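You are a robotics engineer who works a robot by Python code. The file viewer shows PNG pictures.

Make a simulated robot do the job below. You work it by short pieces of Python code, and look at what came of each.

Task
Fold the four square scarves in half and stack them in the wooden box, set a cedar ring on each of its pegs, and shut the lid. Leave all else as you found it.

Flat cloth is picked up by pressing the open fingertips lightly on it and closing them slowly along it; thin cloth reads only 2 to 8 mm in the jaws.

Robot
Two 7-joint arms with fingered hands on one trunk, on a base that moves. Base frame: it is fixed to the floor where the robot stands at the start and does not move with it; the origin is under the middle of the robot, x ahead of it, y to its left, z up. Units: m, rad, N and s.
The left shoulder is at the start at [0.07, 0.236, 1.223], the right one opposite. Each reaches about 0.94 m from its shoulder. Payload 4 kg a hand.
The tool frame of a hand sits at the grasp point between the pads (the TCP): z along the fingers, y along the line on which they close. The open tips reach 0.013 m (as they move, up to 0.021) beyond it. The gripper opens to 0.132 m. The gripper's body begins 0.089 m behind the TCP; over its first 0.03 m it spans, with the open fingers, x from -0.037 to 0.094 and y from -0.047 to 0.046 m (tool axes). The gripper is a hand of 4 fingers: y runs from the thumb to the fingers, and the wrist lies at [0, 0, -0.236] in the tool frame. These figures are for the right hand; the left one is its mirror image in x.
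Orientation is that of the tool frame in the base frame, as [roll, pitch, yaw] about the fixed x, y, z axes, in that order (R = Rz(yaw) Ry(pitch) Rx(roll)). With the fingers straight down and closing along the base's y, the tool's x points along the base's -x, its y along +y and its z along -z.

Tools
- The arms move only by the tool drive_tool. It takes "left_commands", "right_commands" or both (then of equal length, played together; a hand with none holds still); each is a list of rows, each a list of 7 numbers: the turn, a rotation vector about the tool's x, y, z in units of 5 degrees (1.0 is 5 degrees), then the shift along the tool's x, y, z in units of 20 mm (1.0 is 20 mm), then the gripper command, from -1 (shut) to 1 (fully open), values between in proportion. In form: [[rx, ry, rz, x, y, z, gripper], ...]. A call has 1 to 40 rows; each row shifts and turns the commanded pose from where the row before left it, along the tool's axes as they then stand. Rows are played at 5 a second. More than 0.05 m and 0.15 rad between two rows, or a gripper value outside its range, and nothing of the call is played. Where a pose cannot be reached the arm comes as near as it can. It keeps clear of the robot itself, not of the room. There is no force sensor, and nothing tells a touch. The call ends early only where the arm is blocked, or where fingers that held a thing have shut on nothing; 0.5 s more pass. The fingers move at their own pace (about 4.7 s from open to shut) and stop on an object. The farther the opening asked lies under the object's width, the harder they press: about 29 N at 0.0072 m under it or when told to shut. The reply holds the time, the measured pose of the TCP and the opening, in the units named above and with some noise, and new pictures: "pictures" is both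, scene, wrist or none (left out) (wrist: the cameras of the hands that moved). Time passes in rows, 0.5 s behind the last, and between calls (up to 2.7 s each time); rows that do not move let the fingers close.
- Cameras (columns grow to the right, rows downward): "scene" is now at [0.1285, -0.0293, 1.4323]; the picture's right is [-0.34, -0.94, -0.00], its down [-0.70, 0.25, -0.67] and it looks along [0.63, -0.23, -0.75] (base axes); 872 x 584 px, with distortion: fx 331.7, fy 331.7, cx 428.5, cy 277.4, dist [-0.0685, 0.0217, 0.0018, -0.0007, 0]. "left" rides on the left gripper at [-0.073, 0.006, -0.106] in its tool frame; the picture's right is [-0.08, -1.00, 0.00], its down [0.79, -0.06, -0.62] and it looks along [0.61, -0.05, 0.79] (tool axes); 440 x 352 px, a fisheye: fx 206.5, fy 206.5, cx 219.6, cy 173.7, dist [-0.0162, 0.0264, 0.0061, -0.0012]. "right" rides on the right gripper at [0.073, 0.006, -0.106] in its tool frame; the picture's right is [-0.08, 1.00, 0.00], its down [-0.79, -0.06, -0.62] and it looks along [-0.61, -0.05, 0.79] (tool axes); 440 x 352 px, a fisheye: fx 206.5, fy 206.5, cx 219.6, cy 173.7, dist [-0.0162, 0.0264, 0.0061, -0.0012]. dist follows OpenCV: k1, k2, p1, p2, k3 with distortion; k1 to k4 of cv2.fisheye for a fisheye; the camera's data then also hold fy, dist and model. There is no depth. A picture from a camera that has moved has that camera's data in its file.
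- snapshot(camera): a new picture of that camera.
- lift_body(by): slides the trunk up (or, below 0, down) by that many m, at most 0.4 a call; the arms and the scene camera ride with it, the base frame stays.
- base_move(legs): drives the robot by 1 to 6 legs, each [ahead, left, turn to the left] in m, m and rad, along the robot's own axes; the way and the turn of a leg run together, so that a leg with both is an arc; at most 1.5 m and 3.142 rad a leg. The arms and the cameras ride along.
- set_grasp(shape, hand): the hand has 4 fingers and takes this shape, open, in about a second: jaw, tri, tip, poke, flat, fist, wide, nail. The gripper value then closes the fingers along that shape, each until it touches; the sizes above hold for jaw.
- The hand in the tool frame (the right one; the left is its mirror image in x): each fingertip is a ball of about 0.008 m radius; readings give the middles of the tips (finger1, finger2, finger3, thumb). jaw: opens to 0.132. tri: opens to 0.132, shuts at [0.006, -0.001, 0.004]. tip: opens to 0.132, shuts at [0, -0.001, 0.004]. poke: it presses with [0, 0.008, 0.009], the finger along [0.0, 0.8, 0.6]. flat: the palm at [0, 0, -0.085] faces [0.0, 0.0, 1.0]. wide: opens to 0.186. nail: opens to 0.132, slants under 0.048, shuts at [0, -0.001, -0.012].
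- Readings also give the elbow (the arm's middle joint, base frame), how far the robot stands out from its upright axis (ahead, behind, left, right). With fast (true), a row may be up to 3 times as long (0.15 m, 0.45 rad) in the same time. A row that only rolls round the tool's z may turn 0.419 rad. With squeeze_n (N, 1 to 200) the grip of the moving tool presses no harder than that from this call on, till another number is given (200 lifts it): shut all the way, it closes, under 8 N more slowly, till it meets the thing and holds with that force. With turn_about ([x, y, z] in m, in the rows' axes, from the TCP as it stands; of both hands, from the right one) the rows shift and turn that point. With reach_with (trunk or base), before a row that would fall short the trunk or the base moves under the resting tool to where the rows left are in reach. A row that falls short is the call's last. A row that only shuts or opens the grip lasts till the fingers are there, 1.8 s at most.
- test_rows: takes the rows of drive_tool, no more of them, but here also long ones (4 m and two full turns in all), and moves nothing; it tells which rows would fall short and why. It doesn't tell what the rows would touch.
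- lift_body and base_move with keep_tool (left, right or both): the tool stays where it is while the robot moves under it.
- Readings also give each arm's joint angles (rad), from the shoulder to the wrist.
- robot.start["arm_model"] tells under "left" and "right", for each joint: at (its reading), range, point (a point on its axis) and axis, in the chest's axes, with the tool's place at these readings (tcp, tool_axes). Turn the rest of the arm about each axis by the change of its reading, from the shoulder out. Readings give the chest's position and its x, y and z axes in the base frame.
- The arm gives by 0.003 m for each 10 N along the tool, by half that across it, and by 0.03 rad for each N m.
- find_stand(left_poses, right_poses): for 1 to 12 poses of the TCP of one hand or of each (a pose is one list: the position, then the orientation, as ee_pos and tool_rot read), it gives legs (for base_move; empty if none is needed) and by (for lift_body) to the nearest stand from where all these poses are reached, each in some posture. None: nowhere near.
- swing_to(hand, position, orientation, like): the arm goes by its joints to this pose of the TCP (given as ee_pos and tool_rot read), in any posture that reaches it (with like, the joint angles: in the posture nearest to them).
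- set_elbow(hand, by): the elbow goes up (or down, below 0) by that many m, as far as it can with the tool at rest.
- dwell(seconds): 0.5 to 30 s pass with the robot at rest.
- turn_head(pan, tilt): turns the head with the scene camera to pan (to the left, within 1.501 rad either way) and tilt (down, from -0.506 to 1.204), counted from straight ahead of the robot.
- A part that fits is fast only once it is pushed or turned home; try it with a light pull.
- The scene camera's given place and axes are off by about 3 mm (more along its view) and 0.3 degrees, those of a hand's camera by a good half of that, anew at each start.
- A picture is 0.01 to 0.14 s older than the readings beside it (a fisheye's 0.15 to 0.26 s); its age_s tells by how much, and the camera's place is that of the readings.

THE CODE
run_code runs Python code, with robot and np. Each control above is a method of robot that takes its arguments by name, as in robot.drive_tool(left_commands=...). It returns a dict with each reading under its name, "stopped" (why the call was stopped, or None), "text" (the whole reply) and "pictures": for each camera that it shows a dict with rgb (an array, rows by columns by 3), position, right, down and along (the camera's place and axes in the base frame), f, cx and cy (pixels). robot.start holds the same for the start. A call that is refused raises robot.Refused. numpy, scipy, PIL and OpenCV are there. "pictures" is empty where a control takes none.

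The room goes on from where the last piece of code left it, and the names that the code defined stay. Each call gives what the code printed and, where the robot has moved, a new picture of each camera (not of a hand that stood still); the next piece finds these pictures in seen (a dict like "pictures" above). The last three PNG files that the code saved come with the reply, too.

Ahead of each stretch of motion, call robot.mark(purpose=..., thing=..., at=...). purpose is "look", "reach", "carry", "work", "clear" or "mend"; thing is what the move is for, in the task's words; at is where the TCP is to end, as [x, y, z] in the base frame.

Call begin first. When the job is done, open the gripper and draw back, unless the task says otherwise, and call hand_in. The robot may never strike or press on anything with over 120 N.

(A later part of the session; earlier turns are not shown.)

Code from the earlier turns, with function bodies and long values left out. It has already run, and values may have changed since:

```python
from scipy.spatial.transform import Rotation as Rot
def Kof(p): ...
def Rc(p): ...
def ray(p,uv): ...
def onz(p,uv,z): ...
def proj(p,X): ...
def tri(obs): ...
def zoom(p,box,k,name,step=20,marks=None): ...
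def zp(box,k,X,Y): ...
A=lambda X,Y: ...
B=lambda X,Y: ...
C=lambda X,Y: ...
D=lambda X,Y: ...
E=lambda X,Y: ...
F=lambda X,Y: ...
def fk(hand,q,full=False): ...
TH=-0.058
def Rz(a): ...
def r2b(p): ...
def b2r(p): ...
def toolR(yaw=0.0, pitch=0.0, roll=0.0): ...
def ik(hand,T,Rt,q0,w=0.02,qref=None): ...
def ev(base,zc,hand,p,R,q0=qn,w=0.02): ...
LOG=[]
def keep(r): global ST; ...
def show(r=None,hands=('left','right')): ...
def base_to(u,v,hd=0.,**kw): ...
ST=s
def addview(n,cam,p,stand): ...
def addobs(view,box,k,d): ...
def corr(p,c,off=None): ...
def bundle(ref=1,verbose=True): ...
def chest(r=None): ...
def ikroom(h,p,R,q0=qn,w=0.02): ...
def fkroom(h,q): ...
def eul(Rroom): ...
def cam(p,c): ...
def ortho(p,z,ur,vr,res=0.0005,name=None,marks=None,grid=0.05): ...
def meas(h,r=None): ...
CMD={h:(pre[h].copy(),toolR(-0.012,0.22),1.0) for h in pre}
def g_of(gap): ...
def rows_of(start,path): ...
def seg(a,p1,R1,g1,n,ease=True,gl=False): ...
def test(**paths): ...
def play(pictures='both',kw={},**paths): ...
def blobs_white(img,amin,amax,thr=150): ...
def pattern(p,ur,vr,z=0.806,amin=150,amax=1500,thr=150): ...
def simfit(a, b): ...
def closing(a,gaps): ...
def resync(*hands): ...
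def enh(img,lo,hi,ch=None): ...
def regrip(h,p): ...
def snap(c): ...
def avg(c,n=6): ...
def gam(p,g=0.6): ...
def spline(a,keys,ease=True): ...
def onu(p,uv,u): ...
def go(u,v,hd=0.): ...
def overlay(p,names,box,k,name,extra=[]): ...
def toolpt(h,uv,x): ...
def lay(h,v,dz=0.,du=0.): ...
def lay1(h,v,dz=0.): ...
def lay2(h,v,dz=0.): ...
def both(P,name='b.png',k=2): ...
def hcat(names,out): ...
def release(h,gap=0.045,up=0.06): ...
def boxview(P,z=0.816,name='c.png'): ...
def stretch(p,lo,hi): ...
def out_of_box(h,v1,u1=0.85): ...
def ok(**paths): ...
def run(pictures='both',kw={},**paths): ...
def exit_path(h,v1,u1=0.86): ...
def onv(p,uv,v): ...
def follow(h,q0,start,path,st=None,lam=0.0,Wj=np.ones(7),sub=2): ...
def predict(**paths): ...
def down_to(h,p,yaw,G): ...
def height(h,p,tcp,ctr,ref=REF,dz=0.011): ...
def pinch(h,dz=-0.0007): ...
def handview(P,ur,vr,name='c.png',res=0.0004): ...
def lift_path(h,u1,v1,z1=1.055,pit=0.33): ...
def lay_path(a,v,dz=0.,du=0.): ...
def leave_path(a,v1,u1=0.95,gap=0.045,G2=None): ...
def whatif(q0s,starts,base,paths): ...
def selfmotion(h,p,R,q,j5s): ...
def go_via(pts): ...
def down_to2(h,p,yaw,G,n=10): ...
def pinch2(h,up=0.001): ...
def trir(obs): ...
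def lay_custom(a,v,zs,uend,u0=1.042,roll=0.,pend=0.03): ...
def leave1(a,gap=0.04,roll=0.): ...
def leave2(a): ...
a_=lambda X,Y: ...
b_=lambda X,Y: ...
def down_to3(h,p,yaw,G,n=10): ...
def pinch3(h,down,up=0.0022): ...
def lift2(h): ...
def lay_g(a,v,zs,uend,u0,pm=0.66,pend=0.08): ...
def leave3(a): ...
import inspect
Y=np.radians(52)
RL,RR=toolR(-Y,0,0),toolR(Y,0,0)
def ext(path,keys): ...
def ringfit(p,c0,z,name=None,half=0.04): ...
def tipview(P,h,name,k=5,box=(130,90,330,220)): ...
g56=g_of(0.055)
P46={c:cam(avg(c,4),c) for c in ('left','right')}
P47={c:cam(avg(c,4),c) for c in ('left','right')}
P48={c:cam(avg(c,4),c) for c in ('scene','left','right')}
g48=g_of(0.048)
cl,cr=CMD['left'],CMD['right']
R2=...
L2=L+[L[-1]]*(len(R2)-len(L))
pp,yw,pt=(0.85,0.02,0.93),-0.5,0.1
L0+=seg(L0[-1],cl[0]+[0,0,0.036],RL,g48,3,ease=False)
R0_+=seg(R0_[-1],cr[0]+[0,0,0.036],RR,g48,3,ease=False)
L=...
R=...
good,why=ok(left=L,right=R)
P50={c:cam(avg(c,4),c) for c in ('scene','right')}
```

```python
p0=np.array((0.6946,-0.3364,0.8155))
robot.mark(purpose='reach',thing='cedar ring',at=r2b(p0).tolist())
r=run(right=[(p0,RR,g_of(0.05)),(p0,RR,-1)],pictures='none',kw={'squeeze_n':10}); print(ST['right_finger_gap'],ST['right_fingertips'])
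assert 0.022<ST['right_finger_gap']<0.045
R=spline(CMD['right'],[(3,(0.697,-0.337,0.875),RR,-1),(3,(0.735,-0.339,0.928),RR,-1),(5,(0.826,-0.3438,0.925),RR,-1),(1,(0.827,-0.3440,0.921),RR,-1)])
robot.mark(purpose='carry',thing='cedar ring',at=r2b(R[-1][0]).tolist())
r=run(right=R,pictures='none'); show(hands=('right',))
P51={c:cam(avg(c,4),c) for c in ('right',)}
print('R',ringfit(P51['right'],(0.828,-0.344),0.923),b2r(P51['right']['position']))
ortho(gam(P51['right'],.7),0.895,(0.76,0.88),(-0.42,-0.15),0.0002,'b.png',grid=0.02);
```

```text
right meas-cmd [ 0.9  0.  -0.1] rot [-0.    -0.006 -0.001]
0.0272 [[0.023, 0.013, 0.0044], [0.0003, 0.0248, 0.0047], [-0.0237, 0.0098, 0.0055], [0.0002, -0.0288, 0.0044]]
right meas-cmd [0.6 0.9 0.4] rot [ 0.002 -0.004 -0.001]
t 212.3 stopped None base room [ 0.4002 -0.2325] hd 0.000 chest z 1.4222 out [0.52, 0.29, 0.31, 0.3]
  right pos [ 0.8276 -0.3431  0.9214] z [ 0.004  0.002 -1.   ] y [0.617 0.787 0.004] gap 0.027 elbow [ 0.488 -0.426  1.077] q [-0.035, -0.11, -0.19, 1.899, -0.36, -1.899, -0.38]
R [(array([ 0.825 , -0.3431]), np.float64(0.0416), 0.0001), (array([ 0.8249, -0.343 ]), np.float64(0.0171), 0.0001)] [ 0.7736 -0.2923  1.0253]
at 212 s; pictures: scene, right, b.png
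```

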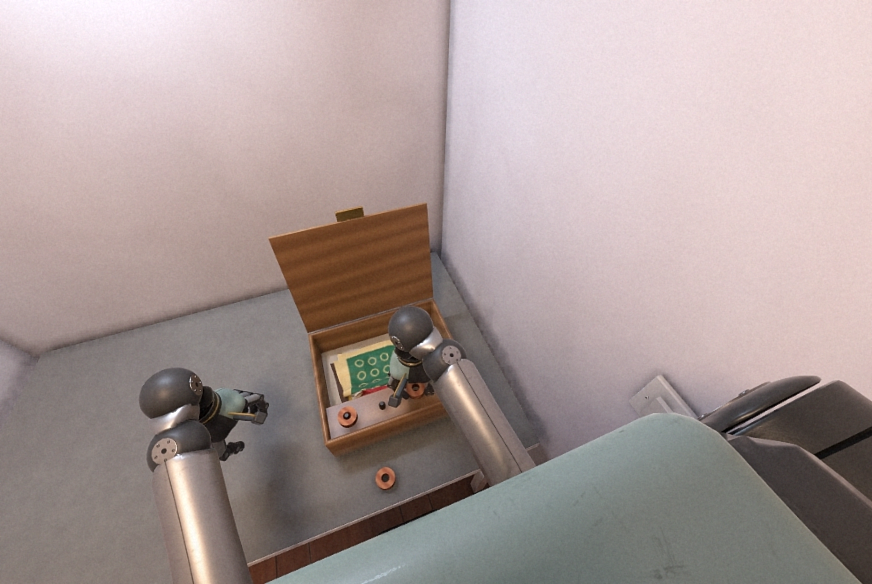

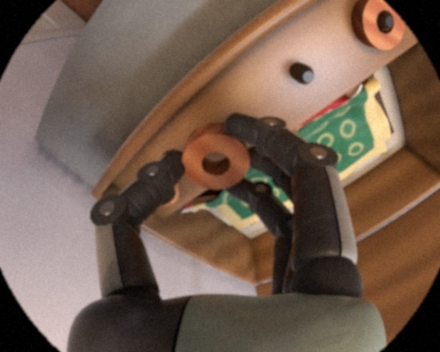

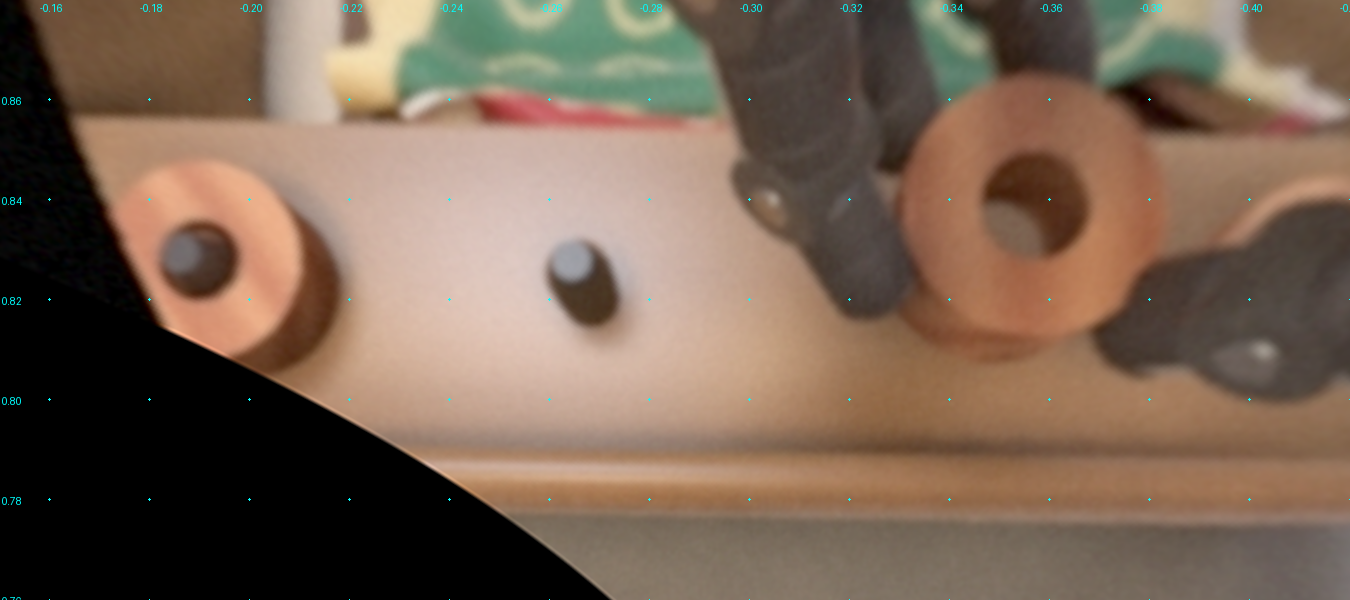

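```python
R=spline(CMD['right'],[(2,(0.829,-0.3440,0.910),RR,-1),(3,(0.829,-0.3440,0.8880),RR,-1)])
robot.mark(purpose='carry',thing='cedar ring',at=r2b(R[-1][0]).tolist())
r=run(right=R,pictures='none'); show(hands=('right',))
P52={c:cam(avg(c,4),c) for c in ('right',)}
tipview(P52,'right','b.png',4)
```

```text
right meas-cmd [1.  0.8 2.2] rot [ 0.002 -0.008 -0.001]
t 213.8 stopped None base room [ 0.4002 -0.2325] hd 0.000 chest z 1.4223 out [0.52, 0.29, 0.31, 0.3]
  right pos [ 0.83   -0.3432  0.8902] z [ 0.008  0.002 -1.   ] y [0.617 0.787 0.007] gap 0.0271 elbow [ 0.486 -0.437  1.076] q [-0.038, -0.077, -0.204, 1.822, -0.361, -1.805, -0.358]
at 214 s; pictures: scene, right, b.png
```

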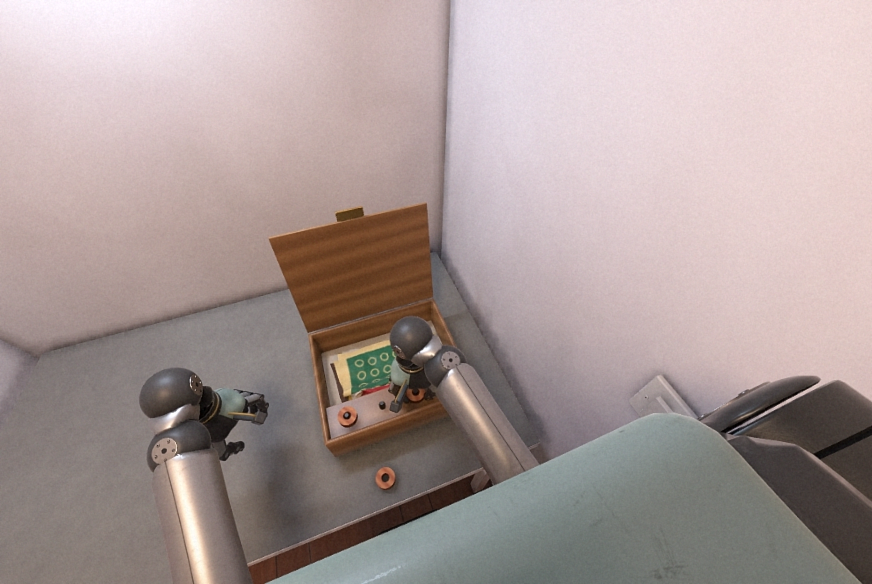

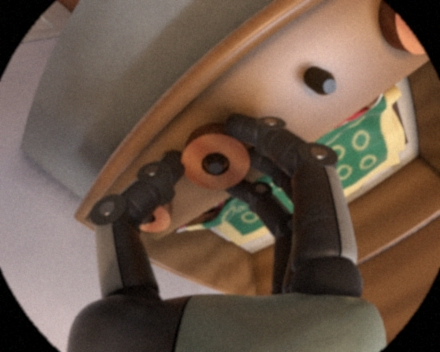

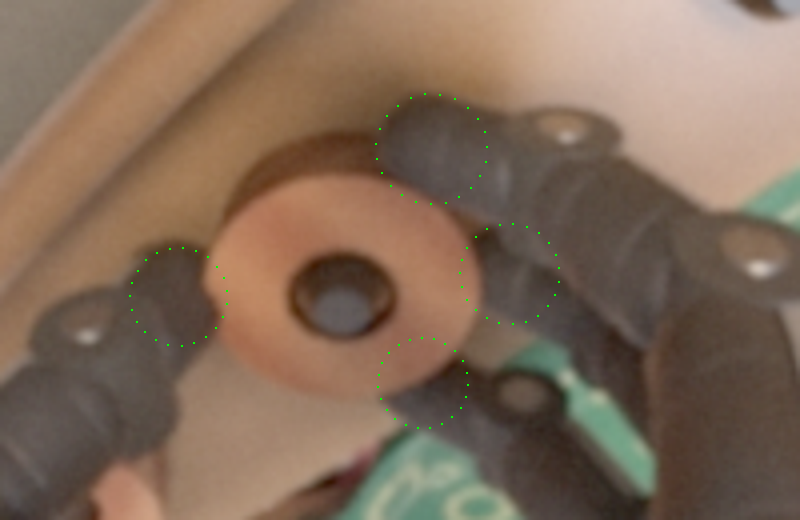

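```python
cr=CMD['right']; a=(cr[0]+[0,0,0.001],RR,g48)
R=spline(a,[(3,cr[0]+[0,0,0.038],RR,g48),(5,(0.720,-0.248,0.926),RR,g56),(3,(0.7002,-0.2285,0.866),RR,g56),(3,(0.6995,-0.2279,0.8185),RR,g56)])
R[3]=(R[3][0],RR,g48)
predict(right=R); good,why=ok(right=[a]+R); assert good,why
robot.mark(purpose='clear',thing='cedar ring',at=r2b(a[0]).tolist())
r=play(right=[a],pictures='none'); assert ST['right_finger_gap']>0.044
robot.mark(purpose='reach',thing='cedar ring',at=r2b(R[-1][0]).tolist())
r=run(right=R,pictures='none'); show(hands=('right',))
P53={c:cam(avg(c,4),c) for c in ('scene','right')}
print('r2',ringfit(P53['right'],(0.700,-0.228),0.815)); print(b2r(P53['right']['position']))
tipview(P53,'right','b.png',4)
```

```text
right end q [-0.13  0.1  -0.72  1.77 -0.37 -1.61  0.18] min j2 -0.12 min j6 -1.92 j5 -0.38..-0.36 elbow v -0.480..-0.421 z min 1.075
right meas-cmd [0.9 0.9 1.1] rot [ 0.003 -0.007 -0.001]
right meas-cmd [ 1.3  0.2 -0.4] rot [-0.001 -0.007 -0.001]
t 219.3 stopped None base room [ 0.4002 -0.2325] hd 0.000 chest z 1.4225 out [0.52, 0.29, 0.31, 0.32]
  right pos [ 0.7008 -0.2277  0.8181] z [ 0.007 -0.001 -1.   ] y [0.617 0.787 0.004] gap 0.0544 elbow [ 0.45  -0.483  1.075] q [-0.122, 0.098, -0.714, 1.759, -0.38, -1.6, 0.19]
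r2 [(array([ 0.6985, -0.2248]), np.float64(0.0409), 0.0001), (array([ 0.6985, -0.2251]), np.float64(0.0162), 0.0001)]
[ 0.6468 -0.1769  0.9218]
at 219 s; pictures: scene, right, b.png
```

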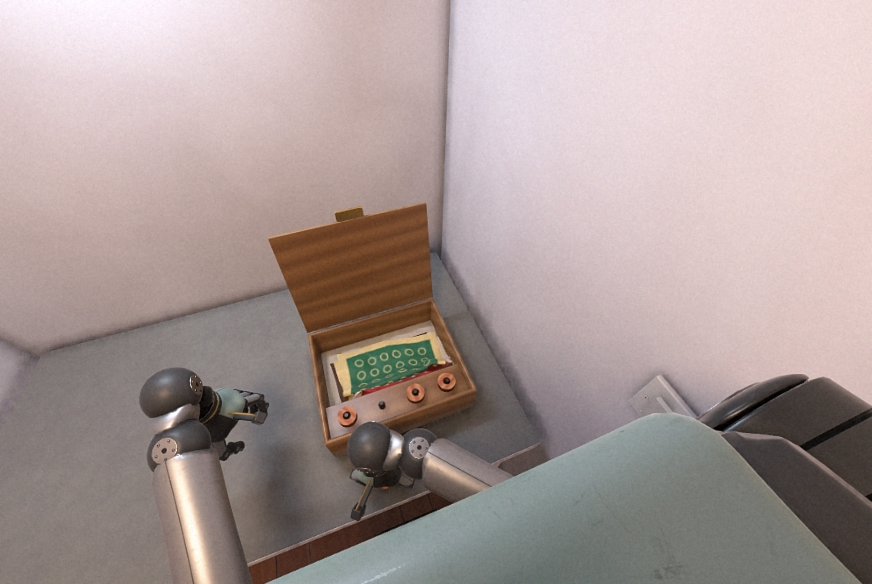

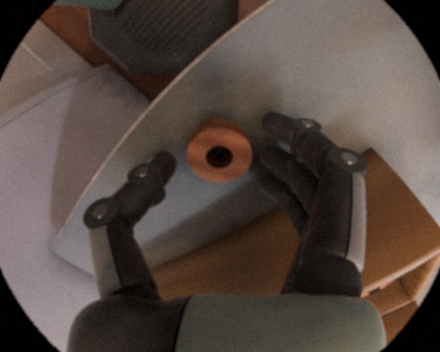

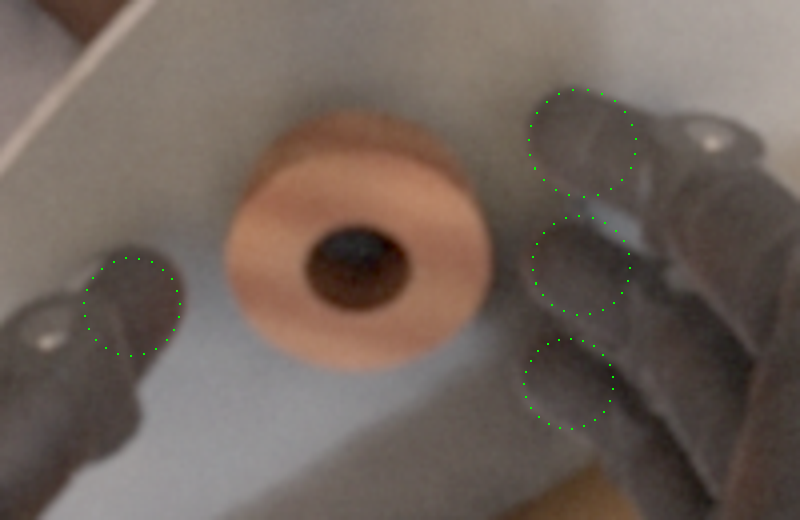

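```python
p0=np.array((0.6995,-0.2260,0.8145))
robot.mark(purpose='reach',thing='cedar ring',at=r2b(p0).tolist())
r=run(right=[(p0,RR,g_of(0.05)),(p0,RR,-1)],pictures='none',kw={'squeeze_n':10}); print(ST['right_finger_gap'],ST['right_fingertips'])
assert 0.022<ST['right_finger_gap']<0.045
R=spline(CMD['right'],[(3,(0.701,-0.227,0.875),RR,-1),(3,(0.738,-0.238,0.928),RR,-1),(5,(0.828,-0.2632,0.925),RR,-1),(1,(0.829,-0.2640,0.921),RR,-1)])
robot.mark(purpose='carry',thing='cedar ring',at=r2b(R[-1][0]).tolist())
r=run(right=R,pictures='none'); show(hands=('right',))
P54={c:cam(avg(c,4),c) for c in ('right',)}
print('R',ringfit(P54['right'],(0.829,-0.264),0.923),b2r(P54['right']['position'])); print('ring on p1',ringfit(P54['right'],(0.829,-0.184),0.888))
ortho(gam(P54['right'],.7),0.895,(0.76,0.88),(-0.37,-0.11),0.0002,'b.png',grid=0.02);
```

```text
right meas-cmd [1.8 1.1 1.2] rot [ 0.002 -0.011  0.001]
0.0277 [[0.0231, 0.0191, 0.0048], [-0.0005, 0.0286, 0.0047], [-0.0225, 0.0109, 0.0064], [0.0002, -0.0258, 0.0029]]
right meas-cmd [0.5 0.5 0.3] rot [-0.001 -0.008 -0.001]
t 225.4 stopped None base room [ 0.4002 -0.2325] hd 0.000 chest z 1.4225 out [0.52, 0.29, 0.31, 0.3]
  right pos [ 0.8295 -0.2635  0.9213] z [ 0.008 -0.001 -1.   ] y [0.617 0.787 0.004] gap 0.0274 elbow [ 0.512 -0.412  1.081] q [0.038, -0.131, -0.382, 1.787, -0.367, -1.885, -0.171]
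R [(array([ 0.8286, -0.2596]), np.float64(0.0415), 0.0001), (array([ 0.8285, -0.2595]), np.float64(0.017), 0.0001)] [ 0.7751 -0.2121  1.0251]
ring on p1 [(array([ 0.8314, -0.1837]), np.float64(0.0417), 0.0001), (array([ 0.8316, -0.1836]), np.float64(0.0168), 0.0001)]
at 225 s; pictures: scene, right, b.png
```

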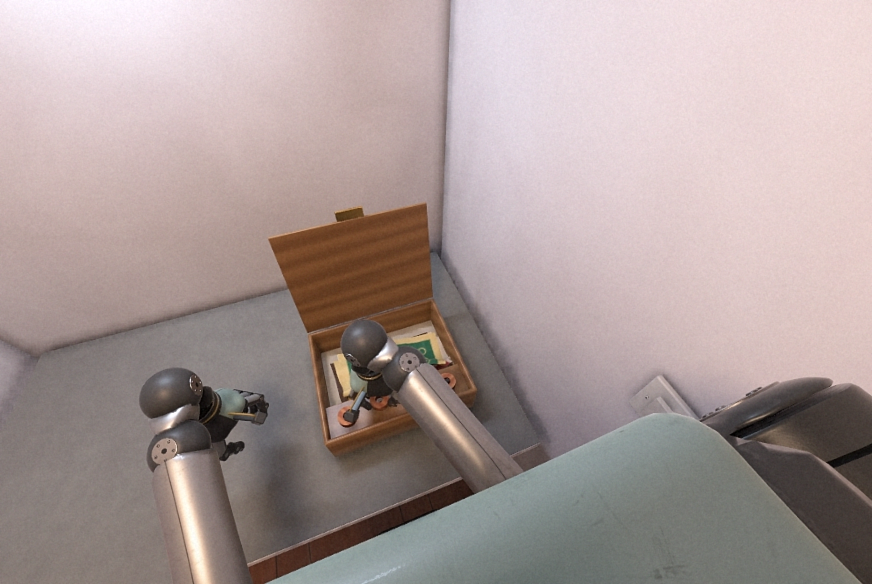

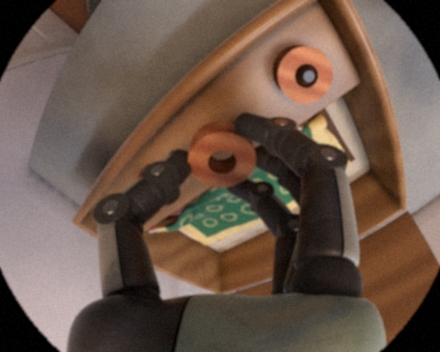

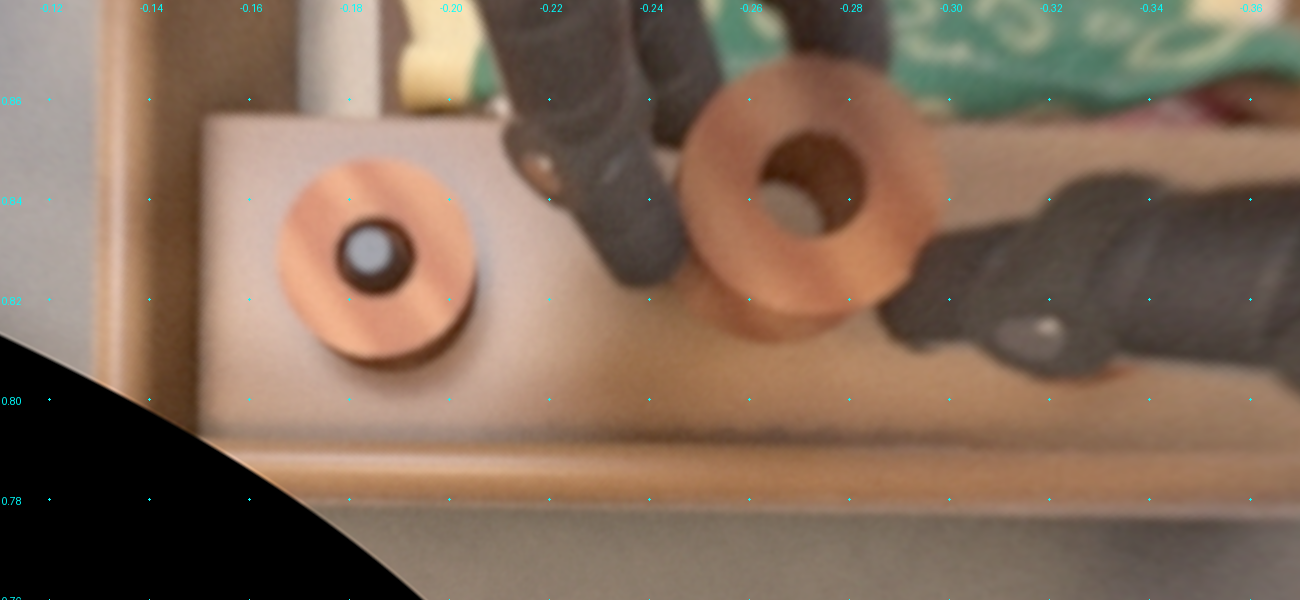

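```python
R=spline(CMD['right'],[(2,(0.8285,-0.2666,0.910),RR,-1),(3,(0.8285,-0.2666,0.8890),RR,-1)])
robot.mark(purpose='carry',thing='cedar ring',at=r2b(R[-1][0]).tolist())
r=run(right=R,pictures='none'); show(hands=('right',))
P55={c:cam(avg(c,4),c) for c in ('right',)}
P55['scene']=cam(avg('scene',10),'scene')
tipview(P55,'right','t1.png',4); zoom(gam(P55['scene'],.7),(310,190,390,240),10,'t2.png',step=10); hcat(['t1.png','t2.png'],'b.png')
```

```text
right meas-cmd [0.6 0.2 1.9] rot [-0.001 -0.011 -0.001]
t 226.7 stopped None base room [ 0.4002 -0.2325] hd 0.000 chest z 1.4226 out [0.52, 0.29, 0.31, 0.3]
  right pos [ 0.8291 -0.2664  0.8909] z [ 0.011 -0.001 -1.   ] y [0.617 0.787 0.006] gap 0.0273 elbow [ 0.509 -0.424  1.079] q [0.033, -0.096, -0.394, 1.724, -0.367, -1.796, -0.154]
at 227 s; pictures: scene, right, b.png
```

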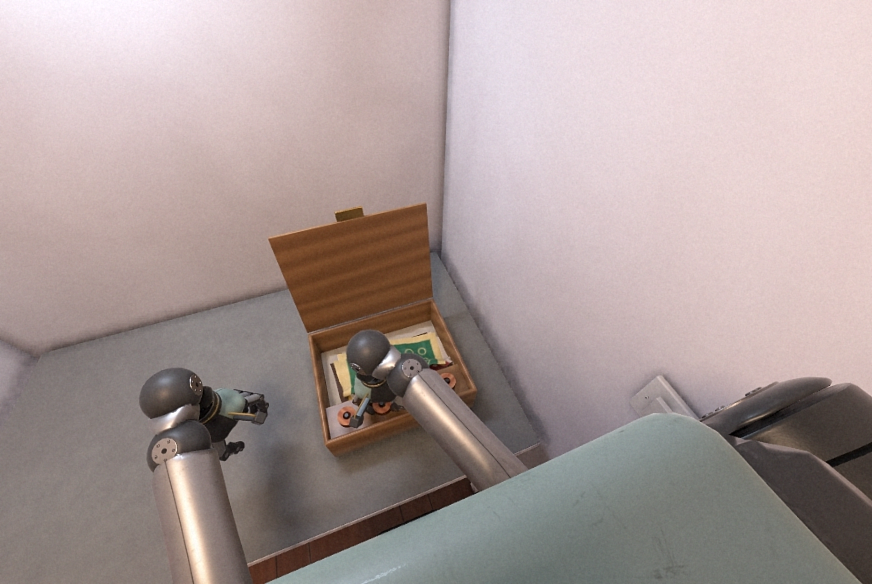

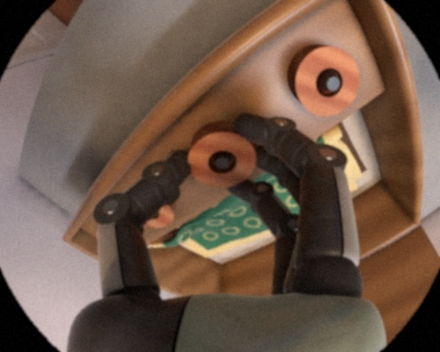

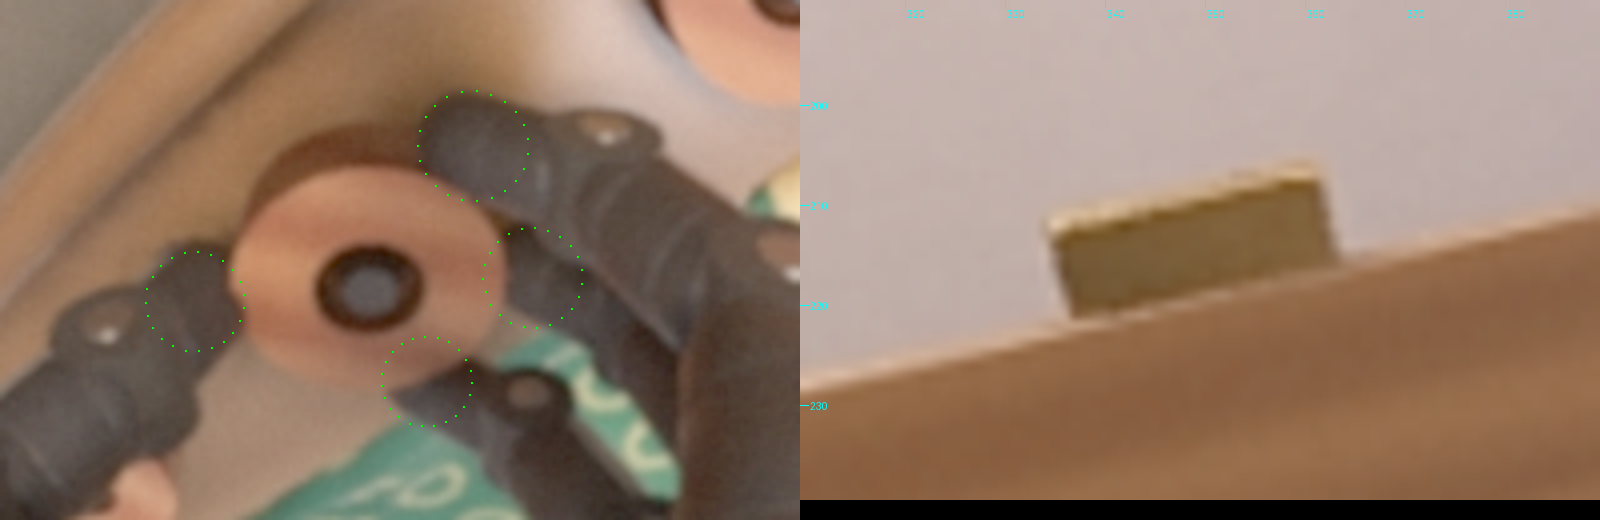

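```python
HU,HZ=1.066,0.903
def lidpose(phi,delta,beta,v,rad,off=0.0,hu=None,hz=None):
    phi,delta,beta=np.radians([phi,delta,beta]); hu=hu or HU; hz=hz or HZ
    er=np.array([-np.cos(phi),0,np.sin(phi)]); n=np.array([np.sin(phi),0,np.cos(phi)]); vv=np.array([0,1.,0])
    z=-er*np.cos(beta)-vv*np.sin(beta); y=n.copy(); x=np.cross(y,z)
    z2=z*np.cos(delta)+y*np.sin(delta); y2=np.cross(z2,x); R=np.c_[x,y2,z2]
    c=np.array([hu,v,hz])+er*rad+n*off
    return c-R@np.array([0,-0.001,0.0045]),R
def trial(h,beta,d0,d1,v,n=12,verbose=True):
    p,R=lidpose(100.5,d0,beta,v,0.302); g=g_of(0.04); pre=p-R[:,2]*0.06
    c0=CMD[h]; mid=np.array([0.5*(c0[0][0]+pre[0])-0.05,0.6*c0[0][1]+0.4*pre[1],0.3*c0[0][2]+0.7*pre[2]])
    Rm=c0[1]@Rot.from_rotvec(0.6*Rot.from_matrix(c0[1].T@R).as_rotvec()).as_matrix()
    path=spline(c0,[(7,mid,Rm,g),(7,pre,R,g),(2,p,R,g)])
    for i in range(1,n+1):
        t=i/n; q,Rq=lidpose(100.5*(1-t),d0+(d1-d0)*t,beta,v,0.302); path.append((q,Rq,g))
    o=follow(h,ST[h+'_joint angles'],c0,path); Q=np.array([x[0] for x in o]); E_=np.array([x[1] for x in o])
    print(h,beta,d0,d1,'q grasp',Q[15].round(2),'q end',Q[-1].round(2),'elbow end',E_[-1].round(2)); print('   min',Q.min(0).round(2),'max',Q.max(0).round(2))
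    if verbose: print('   ',ok(**{h:path}))
    return path
for b,d0,d1 in [(55,25,-25),(40,25,-25),(55,15,-15),(65,25,-25),(30,25,-35)]:
    trial('left',b,d0,d1,-0.29)
```

```text
left 55 25 -25 q grasp [ 0.89 -0.66  0.54  1.33  0.46 -1.66 -0.19] q end [ 0.66 -1.04  1.71  1.77  1.34 -1.76 -3.77] elbow end [ 0.59 -0.28  1.26]
   min [ 0.02 -1.35  0.25  1.33 -0.09 -2.29 -3.77] max [ 0.89 -0.19  1.71  2.24  1.34 -1.66 -0.15]
    (False, 'left hand would fall short: row 2, 3, 4, 5, 6, 7, 8, 9, 12, 14, 16, 21, 22, 23, 25, 26, 27, 28 (row 2: joint 6 at its end (1 is at the shoulder); short by 0.018 m and 0.052 rad; another posture of the arm reaches the last pose; wi')
left 40 25 -25 q grasp [ 0.86 -0.53  0.23  1.28  0.33 -1.7   0.05] q end [-1.84 -2.6   0.17  1.87 -0.72 -1.66 -2.79] elbow end [ 0.74 -0.18  1.31]
   min [-1.84 -2.6  -0.19  1.28 -0.72 -2.28 -2.79] max [ 0.88 -0.17  0.3   2.34  0.34 -1.4   0.08]
    (False, 'left hand would fall short: row 2, 3, 4, 5, 6, 7, 8, 9, 13, 16, 22, 23, 24, 25, 26, 27, 28 (row 2: joint 6 at its end (1 is at the shoulder); short by 0.016 m and 0.035 rad; another posture of the arm reaches the last pose; with r')
left 55 15 -15 q grasp [ 1.03 -0.57  0.62  1.11  0.49 -1.77 -0.23] q end [ 0.49 -0.97  1.57  1.65  1.26 -1.97 -3.69] elbow end [ 0.57 -0.26  1.23]
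   min [ 0.02 -1.34  0.24  1.11 -0.09 -2.36 -3.69] max [ 1.04 -0.18  1.57  2.24  1.26 -1.77 -0.21]
    (False, 'left hand would fall short: row 2, 3, 4, 5, 6, 7, 8, 9, 10, 13, 16, 21, 22, 23, 24, 25, 26, 27, 28 (row 2: joint 6 at its end (1 is at the shoulder); short by 0.026 m and 0.07 rad; another posture of the arm reaches the last pose;')
left 65 25 -25 q grasp [ 0.98 -0.73  0.79  1.34  0.57 -1.65 -0.39] q end [ 0.6  -1.11  1.64  1.83  0.61 -1.73 -3.09] elbow end [ 0.57 -0.29  1.27]
   min [ 0.03 -1.24  0.26  1.34 -0.09 -2.3  -3.09] max [ 0.98 -0.2   1.64  2.14  0.61 -1.65 -0.3 ]
    (False, "left hand would fall short: row 2, 3, 4, 5, 6, 7, 8, 9, 11, 13, 16, 19, 20, 21, 22, 27, 28 (row 2: the arm would meet the robot's body; short by 0.023 m and 0.07 rad; another posture of the arm reaches the last pose; with reach_wi")
left 30 25 -35 q grasp [ 0.89 -0.46  0.06  1.22  0.25 -1.74  0.18] q end [-0.3   0.33 -1.01  1.94  0.55 -0.51 -0.06] elbow end [0.39 0.09 1.09]
   min [-0.3  -0.47 -1.01  1.22 -0.1  -2.28 -0.54] max [ 0.92  0.34  0.19  2.34  0.55 -0.51  0.2 ]
    (False, 'left hand would fall short: row 2, 3, 4, 5, 6, 7, 8, 9, 15, 18, 19, 20, 21, 22, 23, 24, 25, 26, 27, 28 (row 2: joint 6 at its end (1 is at the shoulder); short by 0.013 m and 0.017 rad; another posture of the arm reaches the last ')
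at 227 s; pictures: scene
```

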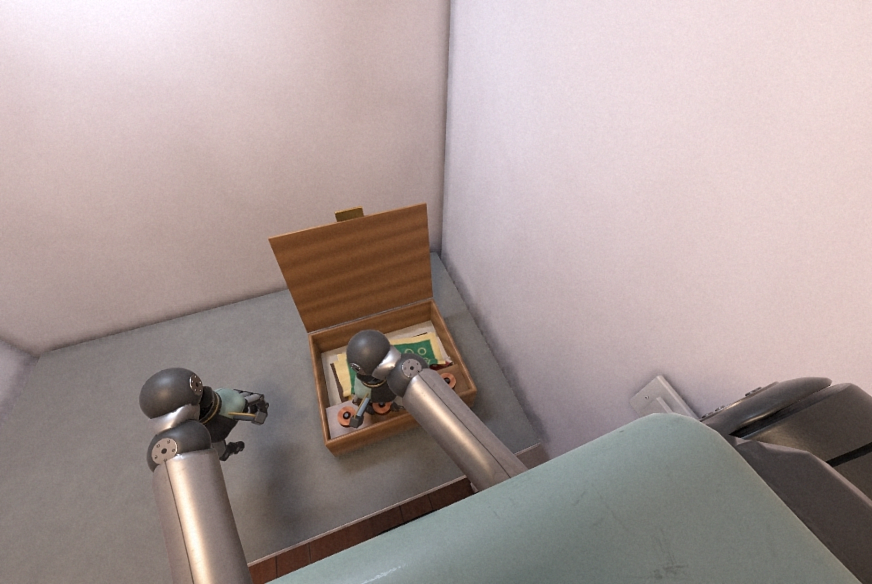

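```python
def arc(beta,v,d0=25,pend=60,phis=None,rad=0.302,g=0,**kw):
    out=[]
    for phi in phis:
        pitch=90-phi+d0; k=8.0; pitch=-k*np.log(np.exp(-pitch/k)+np.exp(-pend/k))
        p,R=lidpose(phi,pitch-(90-phi),beta,v,rad,**kw); out.append((p,R,g))
    return out
def trialR(beta,pend,v=-0.305,d0=25,verbose=True):
    g=g_of(0.04); A=arc(beta,v,d0,pend,np.linspace(100.5,0,15),g=g); p,R,_=A[0]; pre=p-R[:,2]*0.045-R[:,1]*0.0
    c0=CMD['right']
    path=spline(c0,[(2,c0[0]+[0,0,0.04],c0[1],g),(7,(0.95,-0.31,1.10),toolR(0.4,0.5,0),g),(6,(1.03,-0.32,1.245),toolR(0.1,0.5,np.radians(-beta)*0.8),g),(4,pre,R,g),(2,p,R,g)])
    n=len(path); path+=A[1:]
    o=follow('right',ST['right_joint angles'],c0,path); Q=np.array([x[0] for x in o]); E_=np.array([x[1] for x in o])
    print(beta,pend,'q grasp',Q[n-1].round(2),'q end',Q[-1].round(2),'elbow grasp',E_[n-1].round(2),'end',E_[-1].round(2),'min v %.3f'%E_[:,1].min(),E_[E_[:,1].argmin()].round(2)); print('   min',Q.min(0).round(2),'max',Q.max(0).round(2))
    if verbose: print('   ',ok(right=path))
    return path,Q,E_
print(toolR(0,0,0.3)[:,2])
for b in (0,-10,-20,-30):
    for pe in (50,62): trialR(b,pe)
```

```text
[ 0.      0.2955 -0.9553]
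0 50 q grasp [ 0.96 -0.19 -0.19  1.22 -0.08 -1.95  0.34] q end [ 0.81  0.39 -1.96  2.02 -1.08 -1.8   3.01] elbow grasp [ 0.76 -0.4   1.25] end [ 0.7  -0.57  1.19] min v -0.642 [ 0.63 -0.64  1.17]
   min [ 0.03 -0.21 -1.96  1.22 -1.08 -2.07 -0.2 ] max [ 1.01  0.61 -0.18  2.45 -0.08 -1.79  3.01]
    (False, 'right hand would fall short: row 13, 14, 16, 17, 18, 19, 31, 32, 33, 34, 35 (row 13: joint 6 at its end (1 is at the shoulder); short by 0.02 m and 0.035 rad; another posture of the arm reaches the last pose; with reach_with the r')
0 62 q grasp [ 0.96 -0.19 -0.19  1.22 -0.08 -1.95  0.34] q end [ 0.79  0.3  -2.1   1.9  -1.09 -2.03  3.17] elbow grasp [ 0.76 -0.4   1.25] end [ 0.7  -0.54  1.17] min v -0.644 [ 0.67 -0.64  1.2 ]
   min [ 0.03 -0.21 -2.1   1.22 -1.09 -2.07 -0.2 ] max [ 1.01  0.61 -0.18  2.43 -0.08 -1.76  3.17]
    (False, 'right hand would fall short: row 13, 14, 16, 17, 18, 19, 29, 30, 31, 32, 33, 34, 35 (row 13: joint 6 at its end (1 is at the shoulder); short by 0.02 m and 0.035 rad; another posture of the arm reaches the last pose; with reach_wi')
-10 50 q grasp [ 0.92 -0.23 -0.05  1.28 -0.01 -1.93  0.26] q end [ 0.87  0.35 -2.04  2.01 -1.51 -1.78  3.39] elbow grasp [ 0.76 -0.39  1.24] end [ 0.72 -0.56  1.2 ] min v -0.679 [ 0.63 -0.68  1.2 ]
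   min [ 0.03 -0.25 -2.04  1.28 -1.51 -2.05 -0.19] max [ 0.97  0.74 -0.04  2.51 -0.01 -1.52  3.39]
    (False, 'right hand would fall short: row 13, 14, 17, 18 (row 13: joint 6 at its end (1 is at the shoulder); short by 0.013 m and 0.017 rad; another posture of the arm reaches the last pose; with reach_with the robot looks for a place from')
-10 62 q grasp [ 0.92 -0.23 -0.05  1.28 -0.01 -1.93  0.26] q end [ 0.85  0.29 -2.19  1.91 -1.35 -2.02  3.4 ] elbow grasp [ 0.76 -0.39  1.24] end [ 0.71 -0.54  1.19] min v -0.684 [ 0.67 -0.68  1.24]
   min [ 0.03 -0.25 -2.19  1.28 -1.35 -2.05 -0.19] max [ 0.97  0.76 -0.04  2.48 -0.01 -1.51  3.4 ]
    (False, 'right hand would fall short: row 13, 14, 17, 18 (row 13: joint 6 at its end (1 is at the shoulder); short by 0.013 m and 0.017 rad; another posture of the arm reaches the last pose; with reach_with the robot looks for a place from')
-20 50 q grasp [ 0.89 -0.28  0.09  1.32  0.07 -1.91  0.17] q end [-0.71 -0.93  0.44  2.11 -0.75 -0.64 -0.77] elbow grasp [ 0.75 -0.37  1.24] end [ 0.35 -0.2   1.24] min v -0.415 [ 0.51 -0.42  1.08]
   min [-0.76 -1.03 -0.38  1.32 -0.97 -2.05 -0.77] max [ 0.94 -0.12  0.44  2.53  0.07 -0.64  0.18]
    (False, 'right hand would fall short: row 13, 14, 15, 16, 17, 18, 19, 22, 26, 27, 28, 29, 30, 31, 32, 33, 34, 35 (row 13: joint 6 at its end (1 is at the shoulder); short by 0.01 m and 0.017 rad; another posture of the arm reaches the last')
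-20 62 q grasp [ 0.89 -0.28  0.09  1.32  0.07 -1.91  0.18] q end [-0.75  0.15 -0.38  2.03  0.1  -0.19 -0.14] elbow grasp [ 0.75 -0.37  1.24] end [ 0.25 -0.5   1.15] min v -0.512 [ 0.24 -0.51  1.16]
   min [-0.79 -0.34 -0.38  1.32 -0.37 -2.05 -0.19] max [ 0.94  0.16  0.1   2.51  0.1  -0.19  0.18]
    (False, 'right hand would fall short: row 13, 14, 15, 16, 17, 18, 19, 22, 25, 26, 27, 28, 29, 30, 31, 32, 33, 34, 35 (row 13: joint 6 at its end (1 is at the shoulder); short by 0.01 m and 0.017 rad; another posture of the arm reaches the ')
-30 50 q grasp [ 0.88 -0.34  0.24  1.35  0.15 -1.89  0.07] q end [ 0.36 -0.95  1.34  1.96  2.16 -1.92 -4.08] elbow grasp [ 0.74 -0.36  1.24] end [ 0.56 -0.2   1.21] min v -0.415 [ 0.51 -0.42  1.08]
   min [-0.19 -1.33 -0.38  1.35 -0.37 -2.06 -4.08] max [ 0.92 -0.12  1.34  2.5   2.16 -1.57  0.08]
    (False, "right hand would fall short: row 13, 14, 15, 16, 17, 18, 22, 25, 26, 27, 28, 29, 30, 31, 32, 33, 34, 35 (row 13: the arm would meet the robot's body; short by 0.015 m and 0.035 rad; another posture of the arm reaches the last pose")
-30 62 q grasp [ 0.88 -0.34  0.24  1.36  0.15 -1.89  0.07] q end [ 0.36 -0.93  1.45  1.88  1.8  -2.13 -3.86] elbow grasp [ 0.74 -0.36  1.24] end [ 0.55 -0.21  1.21] min v -0.415 [ 0.51 -0.42  1.08]
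   min [-0.03 -1.33 -0.38  1.36 -0.37 -2.13 -3.86] max [ 0.92 -0.12  1.45  2.48  1.8  -1.49  0.08]
    (False, "right hand would fall short: row 13, 14, 15, 16, 17, 18, 22, 25, 26, 27, 28, 29, 30, 31, 32, 33, 34, 35 (row 13: the arm would meet the robot's body; short by 0.015 m and 0.035 rad; another posture of the arm reaches the last pose")
at 227 s; pictures: scene
```

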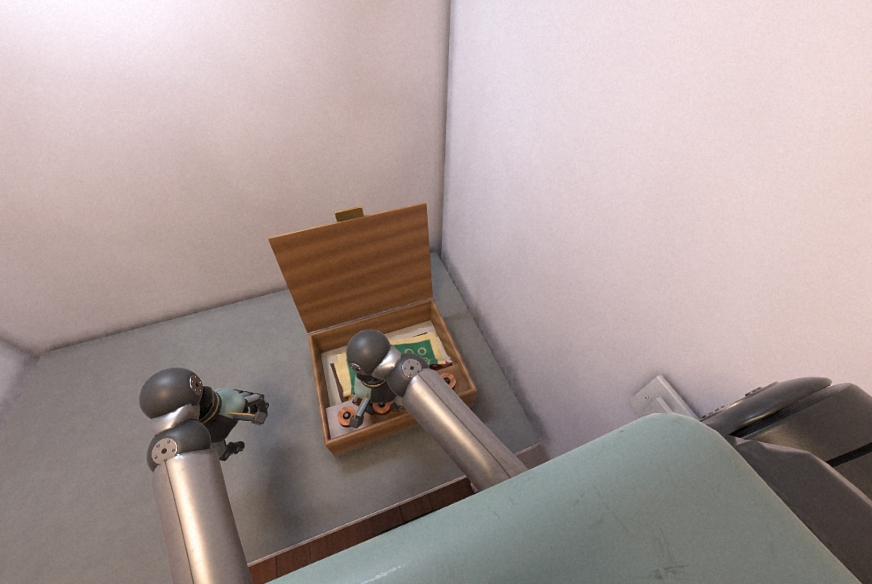

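```python
p=P48['left']; r48=[l for l in LOG if abs(l['t']-197.7)<0.06][-1]; m=meas('left',r48)
def intool(p,m,uv,x):
    d=Rz(TH).T@ray(p,uv).ravel(); o=b2r(p['position']); d=m[1].T@d; o=m[1].T@(o-m[0]); return (o+d*(x-o[0])/d[0]).round(4)
print('finger1 distal joint',intool(p,m,(178,121),-0.031),'knuckle',intool(p,m,(131,149),-0.033),'tip',intool(p,m,(211,125),-0.023))
print('thumb distal joint',intool(p,m,(284,168),-0.009),'knuckle',intool(p,m,(327,206),-0.011),'tip',intool(p,m,(263,160),0))
D=0.036; TH_=0.008
def cage(phi,pitch,v,rt,nf,beta=0,hu=HU,hz=HZ):
    """thumb ball at radius rt; finger balls nf outside the lid's inner face"""
    delta=pitch-(90-phi); p,R=lidpose(phi,delta,beta,v,0,0,hu,hz); ph=np.radians(phi)
    er=np.array([-np.cos(ph),0,np.sin(ph)]); n=np.array([np.sin(ph),0,np.cos(ph)])
    tb=np.array([hu,v,hz])+er*rt+n*(nf-D*(R[:,1]@n))
    return tb-R@np.array([0,-D/2-0.001,0.004]),R
def arc2(phis,v=-0.30,d0=42,pend=65,beta=0,g=0):
    out=[]
    for phi in phis:
        k=10.0; pitch=90-phi+d0; pitch=-k*np.log(np.exp(-pitch/k)+np.exp(-pend/k)); dl=np.radians(pitch-90+phi)
        p,R=cage(phi,pitch,v,min(0.302,0.304-D*np.sin(dl)),0.016,beta); out.append((p,R,g))
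    return out
def trial2(base,beta=0,d0=42,pend=65,verbose=True):
    g=g_of(0.04); sh=np.array([0.4002-base[0],-0.2325-base[1],0]); A=[(a[0]+sh,a[1],g) for a in arc2(np.linspace(100.5,0,15),d0=d0,pend=pend,beta=beta)]
    p,R,_=A[0]; c0=CMD['right']; up=c0[0]+[0,0,0.06]
    path=spline(c0,[(2,up,c0[1],g),(9,0.5*(up+p)+[-0.02,0,0.04],toolR(0.3,0.55,0),g),(7,p+[-0.07,0,0.05],toolR(0,0.7,0),g),(3,p+[0,0,0.04],R,g),(2,p,R,g)])
    n=len(path); path+=A[1:]
    o=follow('right',ST['right_joint angles'],c0,path); Q=np.array([x[0] for x in o]); E_=np.array([x[1] for x in o])-sh
    print(base,beta,'q grasp',Q[n-1].round(2),'q end',Q[-1].round(2),'elbow grasp',E_[n-1].round(2),'end',E_[-1].round(2),'min v %.3f'%E_[:,1].min()); print('   min',Q.min(0).round(2),'max',Q.max(0).round(2))
    if verbose: print('   ',ok(right=path))
for b in [(0.30,-0.11),(0.27,-0.11),(0.27,-0.08),(0.27,-0.14),(0.25,-0.11)]: trial2(b)
```

```text
finger1 distal joint [-0.031   0.0251 -0.0071] knuckle [-0.033   0.0392 -0.041 ] tip [-0.023   0.0073  0.0076]
thumb distal joint [-0.009  -0.0378 -0.0131] knuckle [-0.011  -0.0531 -0.046 ] tip [ 0.     -0.0301  0.0075]
(0.3, -0.11) 0 q grasp [ 0.96 -0.03 -0.09  1.13 -0.08 -1.54  0.17] q end [ 0.03  0.7  -1.26  1.85  1.06 -0.5   0.5 ] elbow grasp [ 0.67 -0.33  1.25] end [ 0.39 -0.54  1.14] min v -0.566
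   min [ 0.03 -0.21 -1.26  1.13 -0.37 -2.02 -0.21] max [ 1.02  0.77 -0.08  2.3   1.16 -0.5   0.5 ]
    (True, 'every row is in reach')
(0.27, -0.11) 0 q grasp [ 1.06 -0.03 -0.09  0.92 -0.07 -1.44  0.16] q end [-0.12  0.59 -0.94  1.82  0.83 -0.44  0.42] elbow grasp [ 0.66 -0.33  1.28] end [ 0.32 -0.52  1.12] min v -0.536
   min [-0.12 -0.21 -0.94  0.92 -0.37 -2.02 -0.21] max [ 1.12  0.65 -0.08  2.23  0.89 -0.44  0.42]
    (True, 'every row is in reach')
(0.27, -0.08) 0 q grasp [ 1.06 -0.01 -0.04  0.94 -0.06 -1.44  0.1 ] q end [-0.4   0.34 -0.41  1.86  0.42 -0.3   0.23] elbow grasp [ 0.66 -0.31  1.28] end [ 0.24 -0.42  1.11] min v -0.432
   min [-0.42 -0.21 -0.41  0.94 -0.37 -2.02 -0.21] max [ 1.12  0.38 -0.02  2.26  0.44 -0.3   0.23]
    (True, 'every row is in reach')
(0.27, -0.14) 0 q grasp [ 1.08 -0.06 -0.14  0.9  -0.07 -1.43  0.21] q end [ 0.3   0.64 -1.54  1.76  1.17 -0.65  0.58] elbow grasp [ 0.66 -0.35  1.29] end [ 0.42 -0.56  1.14] min v -0.583
   min [ 0.03 -0.21 -1.54  0.9  -0.37 -2.02 -0.21] max [ 1.13  0.72 -0.12  2.19  1.31 -0.65  0.58]
    (True, 'every row is in reach')
(0.25, -0.11) 0 q grasp [ 1.15 -0.04 -0.09  0.75 -0.05 -1.36  0.15] q end [-0.15  0.51 -0.8   1.8   0.71 -0.42  0.38] elbow grasp [ 0.65 -0.33  1.31] end [ 0.29 -0.5   1.11] min v -0.514
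   min [-0.16 -0.21 -0.8   0.75 -0.37 -2.02 -0.21] max [ 1.21  0.57 -0.08  2.19  0.75 -0.42  0.38]
    (True, 'every row is in reach')
at 227 s; pictures: scene
```

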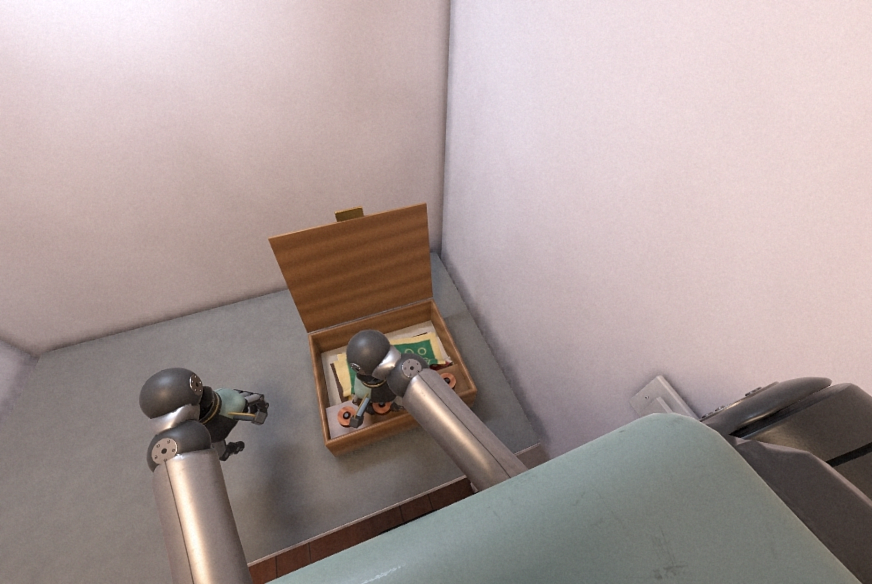

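```python
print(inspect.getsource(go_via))
cr=CMD['right']; a=(cr[0]+[0,0,0.001],RR,g48)
R=spline(a,[(3,cr[0]+[0,0,0.04],RR,g48),(6,(0.93,-0.335,1.02),toolR(0.45,0.35,0),g48)])
predict(right=R); good,why=ok(right=[a]+R); assert good,why
robot.mark(purpose='clear',thing='cedar ring',at=r2b(R[-1][0]).tolist())
r=play(right=[a],pictures='none'); assert ST['right_finger_gap']>0.044
r=run(right=R,pictures='none'); show(hands=('right',))
robot.mark(purpose='reach',thing='lid',at=r2b((0.79,-0.18,1.02)).tolist())
r=go_via([(0.26,-0.078,0.0)]); show()
P56={c:cam(avg(c,6),c) for c in ('scene','right','left')}
zoom(P56['scene'],(300,140,560,440),4,'b.png',step=20)
```

```text
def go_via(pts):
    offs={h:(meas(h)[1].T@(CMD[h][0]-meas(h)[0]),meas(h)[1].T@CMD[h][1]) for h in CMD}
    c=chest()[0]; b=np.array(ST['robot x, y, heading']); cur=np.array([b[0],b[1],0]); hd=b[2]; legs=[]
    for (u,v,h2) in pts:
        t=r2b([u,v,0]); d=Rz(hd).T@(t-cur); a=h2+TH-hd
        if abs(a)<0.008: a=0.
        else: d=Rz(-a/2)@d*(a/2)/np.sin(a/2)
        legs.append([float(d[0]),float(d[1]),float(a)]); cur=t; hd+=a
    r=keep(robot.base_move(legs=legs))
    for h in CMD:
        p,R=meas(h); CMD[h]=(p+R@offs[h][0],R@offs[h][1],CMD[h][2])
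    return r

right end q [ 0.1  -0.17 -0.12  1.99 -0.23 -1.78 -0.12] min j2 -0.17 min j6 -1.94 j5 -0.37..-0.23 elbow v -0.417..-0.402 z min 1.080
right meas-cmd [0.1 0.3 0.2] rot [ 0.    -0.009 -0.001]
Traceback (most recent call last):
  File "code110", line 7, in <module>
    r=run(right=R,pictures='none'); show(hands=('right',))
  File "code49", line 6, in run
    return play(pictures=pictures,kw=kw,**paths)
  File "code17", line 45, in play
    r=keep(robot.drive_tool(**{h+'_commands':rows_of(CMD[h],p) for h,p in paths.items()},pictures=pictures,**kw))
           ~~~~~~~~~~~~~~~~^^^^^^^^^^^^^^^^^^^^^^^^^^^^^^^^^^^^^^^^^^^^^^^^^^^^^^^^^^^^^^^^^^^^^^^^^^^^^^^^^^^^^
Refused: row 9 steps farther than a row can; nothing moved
at 228 s; pictures: scene, right
```

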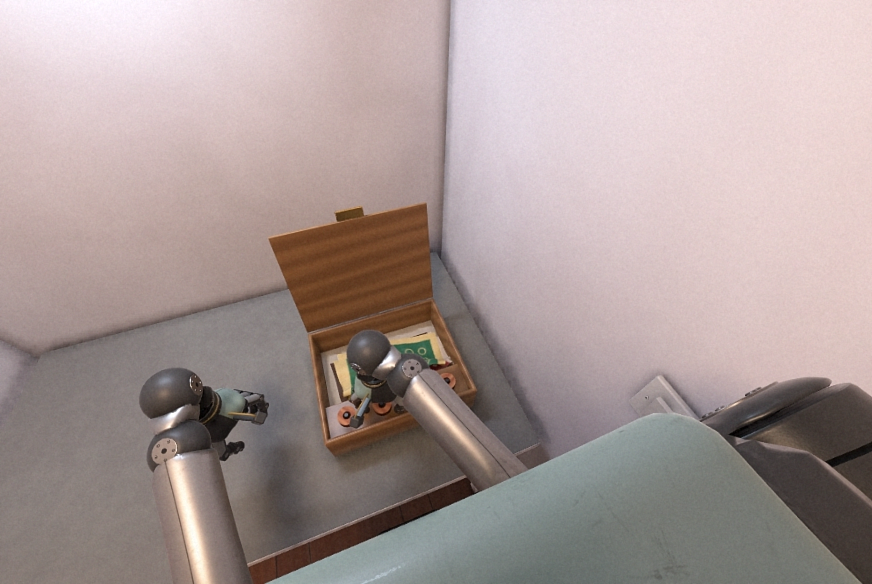

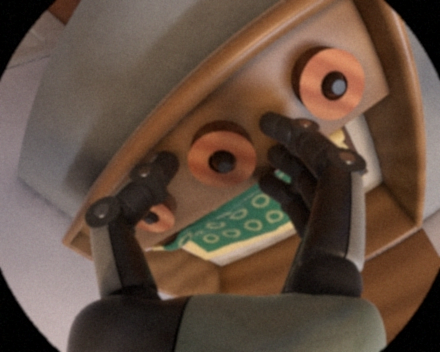

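```python
a=CMD['right']; pe=(0.92,-0.32,1.0); Re=toolR(0.45,0.35,0)
R=spline(a,[(3,a[0]+[0,0,0.04],RR,g48),(6,(0.912,-0.315,0.994),toolR(0.49,0.32,0),g48),(1,pe,Re,g48)])
def maxstep(h,path):
    r_=np.array(rows_of(CMD[h],path)); return np.linalg.norm(r_[:,3:6],axis=1).max()*0.02,np.linalg.norm(r_[:,:3],axis=1).max()*np.radians(5)
print(maxstep('right',R)); predict(right=R)
robot.mark(purpose='clear',thing='cedar ring',at=r2b(R[-1][0]).tolist())
r=run(right=R,pictures='none'); show(hands=('right',))
robot.mark(purpose='reach',thing='lid',at=r2b((0.78,-0.165,1.0)).tolist())
r=go_via([(0.26,-0.078,0.0)]); show()
P56={c:cam(avg(c,6),c) for c in ('scene','right','left')}
zoom(P56['scene'],(300,140,560,440),4,'b.png',step=20)
```

```text
(np.float64(0.024195106062229493), np.float64(0.11809734845454382))
right end q [ 0.06 -0.14 -0.18  1.98 -0.23 -1.72 -0.06] min j2 -0.15 min j6 -1.92 j5 -0.37..-0.23 elbow v -0.417..-0.405 z min 1.080
right meas-cmd [0.1 0.7 0.9] rot [ 0.001 -0.002  0.   ]
t 230.8 stopped None base room [ 0.4002 -0.2325] hd 0.000 chest z 1.4225 out [0.58, 0.29, 0.31, 0.3]
  right pos [ 0.9201 -0.3193  1.0009] z [ 0.311  0.15  -0.938] y [0.845 0.408 0.345] gap 0.0489 elbow [ 0.52  -0.414  1.082] q [0.059, -0.147, -0.176, 1.979, -0.223, -1.726, -0.077]
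t 233.6 stopped None base room [ 0.2577 -0.0772] hd -0.001 chest z 1.4221 out [0.58, 0.29, 0.31, 0.3]
  left pos [0.7094 0.1767 0.9302] z [ 0.093 -0.051 -0.994] y [ 0.872 -0.477  0.106] gap 0.049 elbow [0.344 0.123 1.076] q [-0.047, -0.113, 0.187, 1.979, -0.138, -1.829, -0.562]
  right pos [ 0.7784 -0.163   1.001 ] z [ 0.312  0.149 -0.938] y [0.843 0.413 0.345] gap 0.0489 elbow [ 0.381 -0.271  1.08 ] q [0.065, -0.103, -0.236, 1.983, -0.063, -1.723, -0.168]
at 234 s; pictures: scene, right, left, b.png
```

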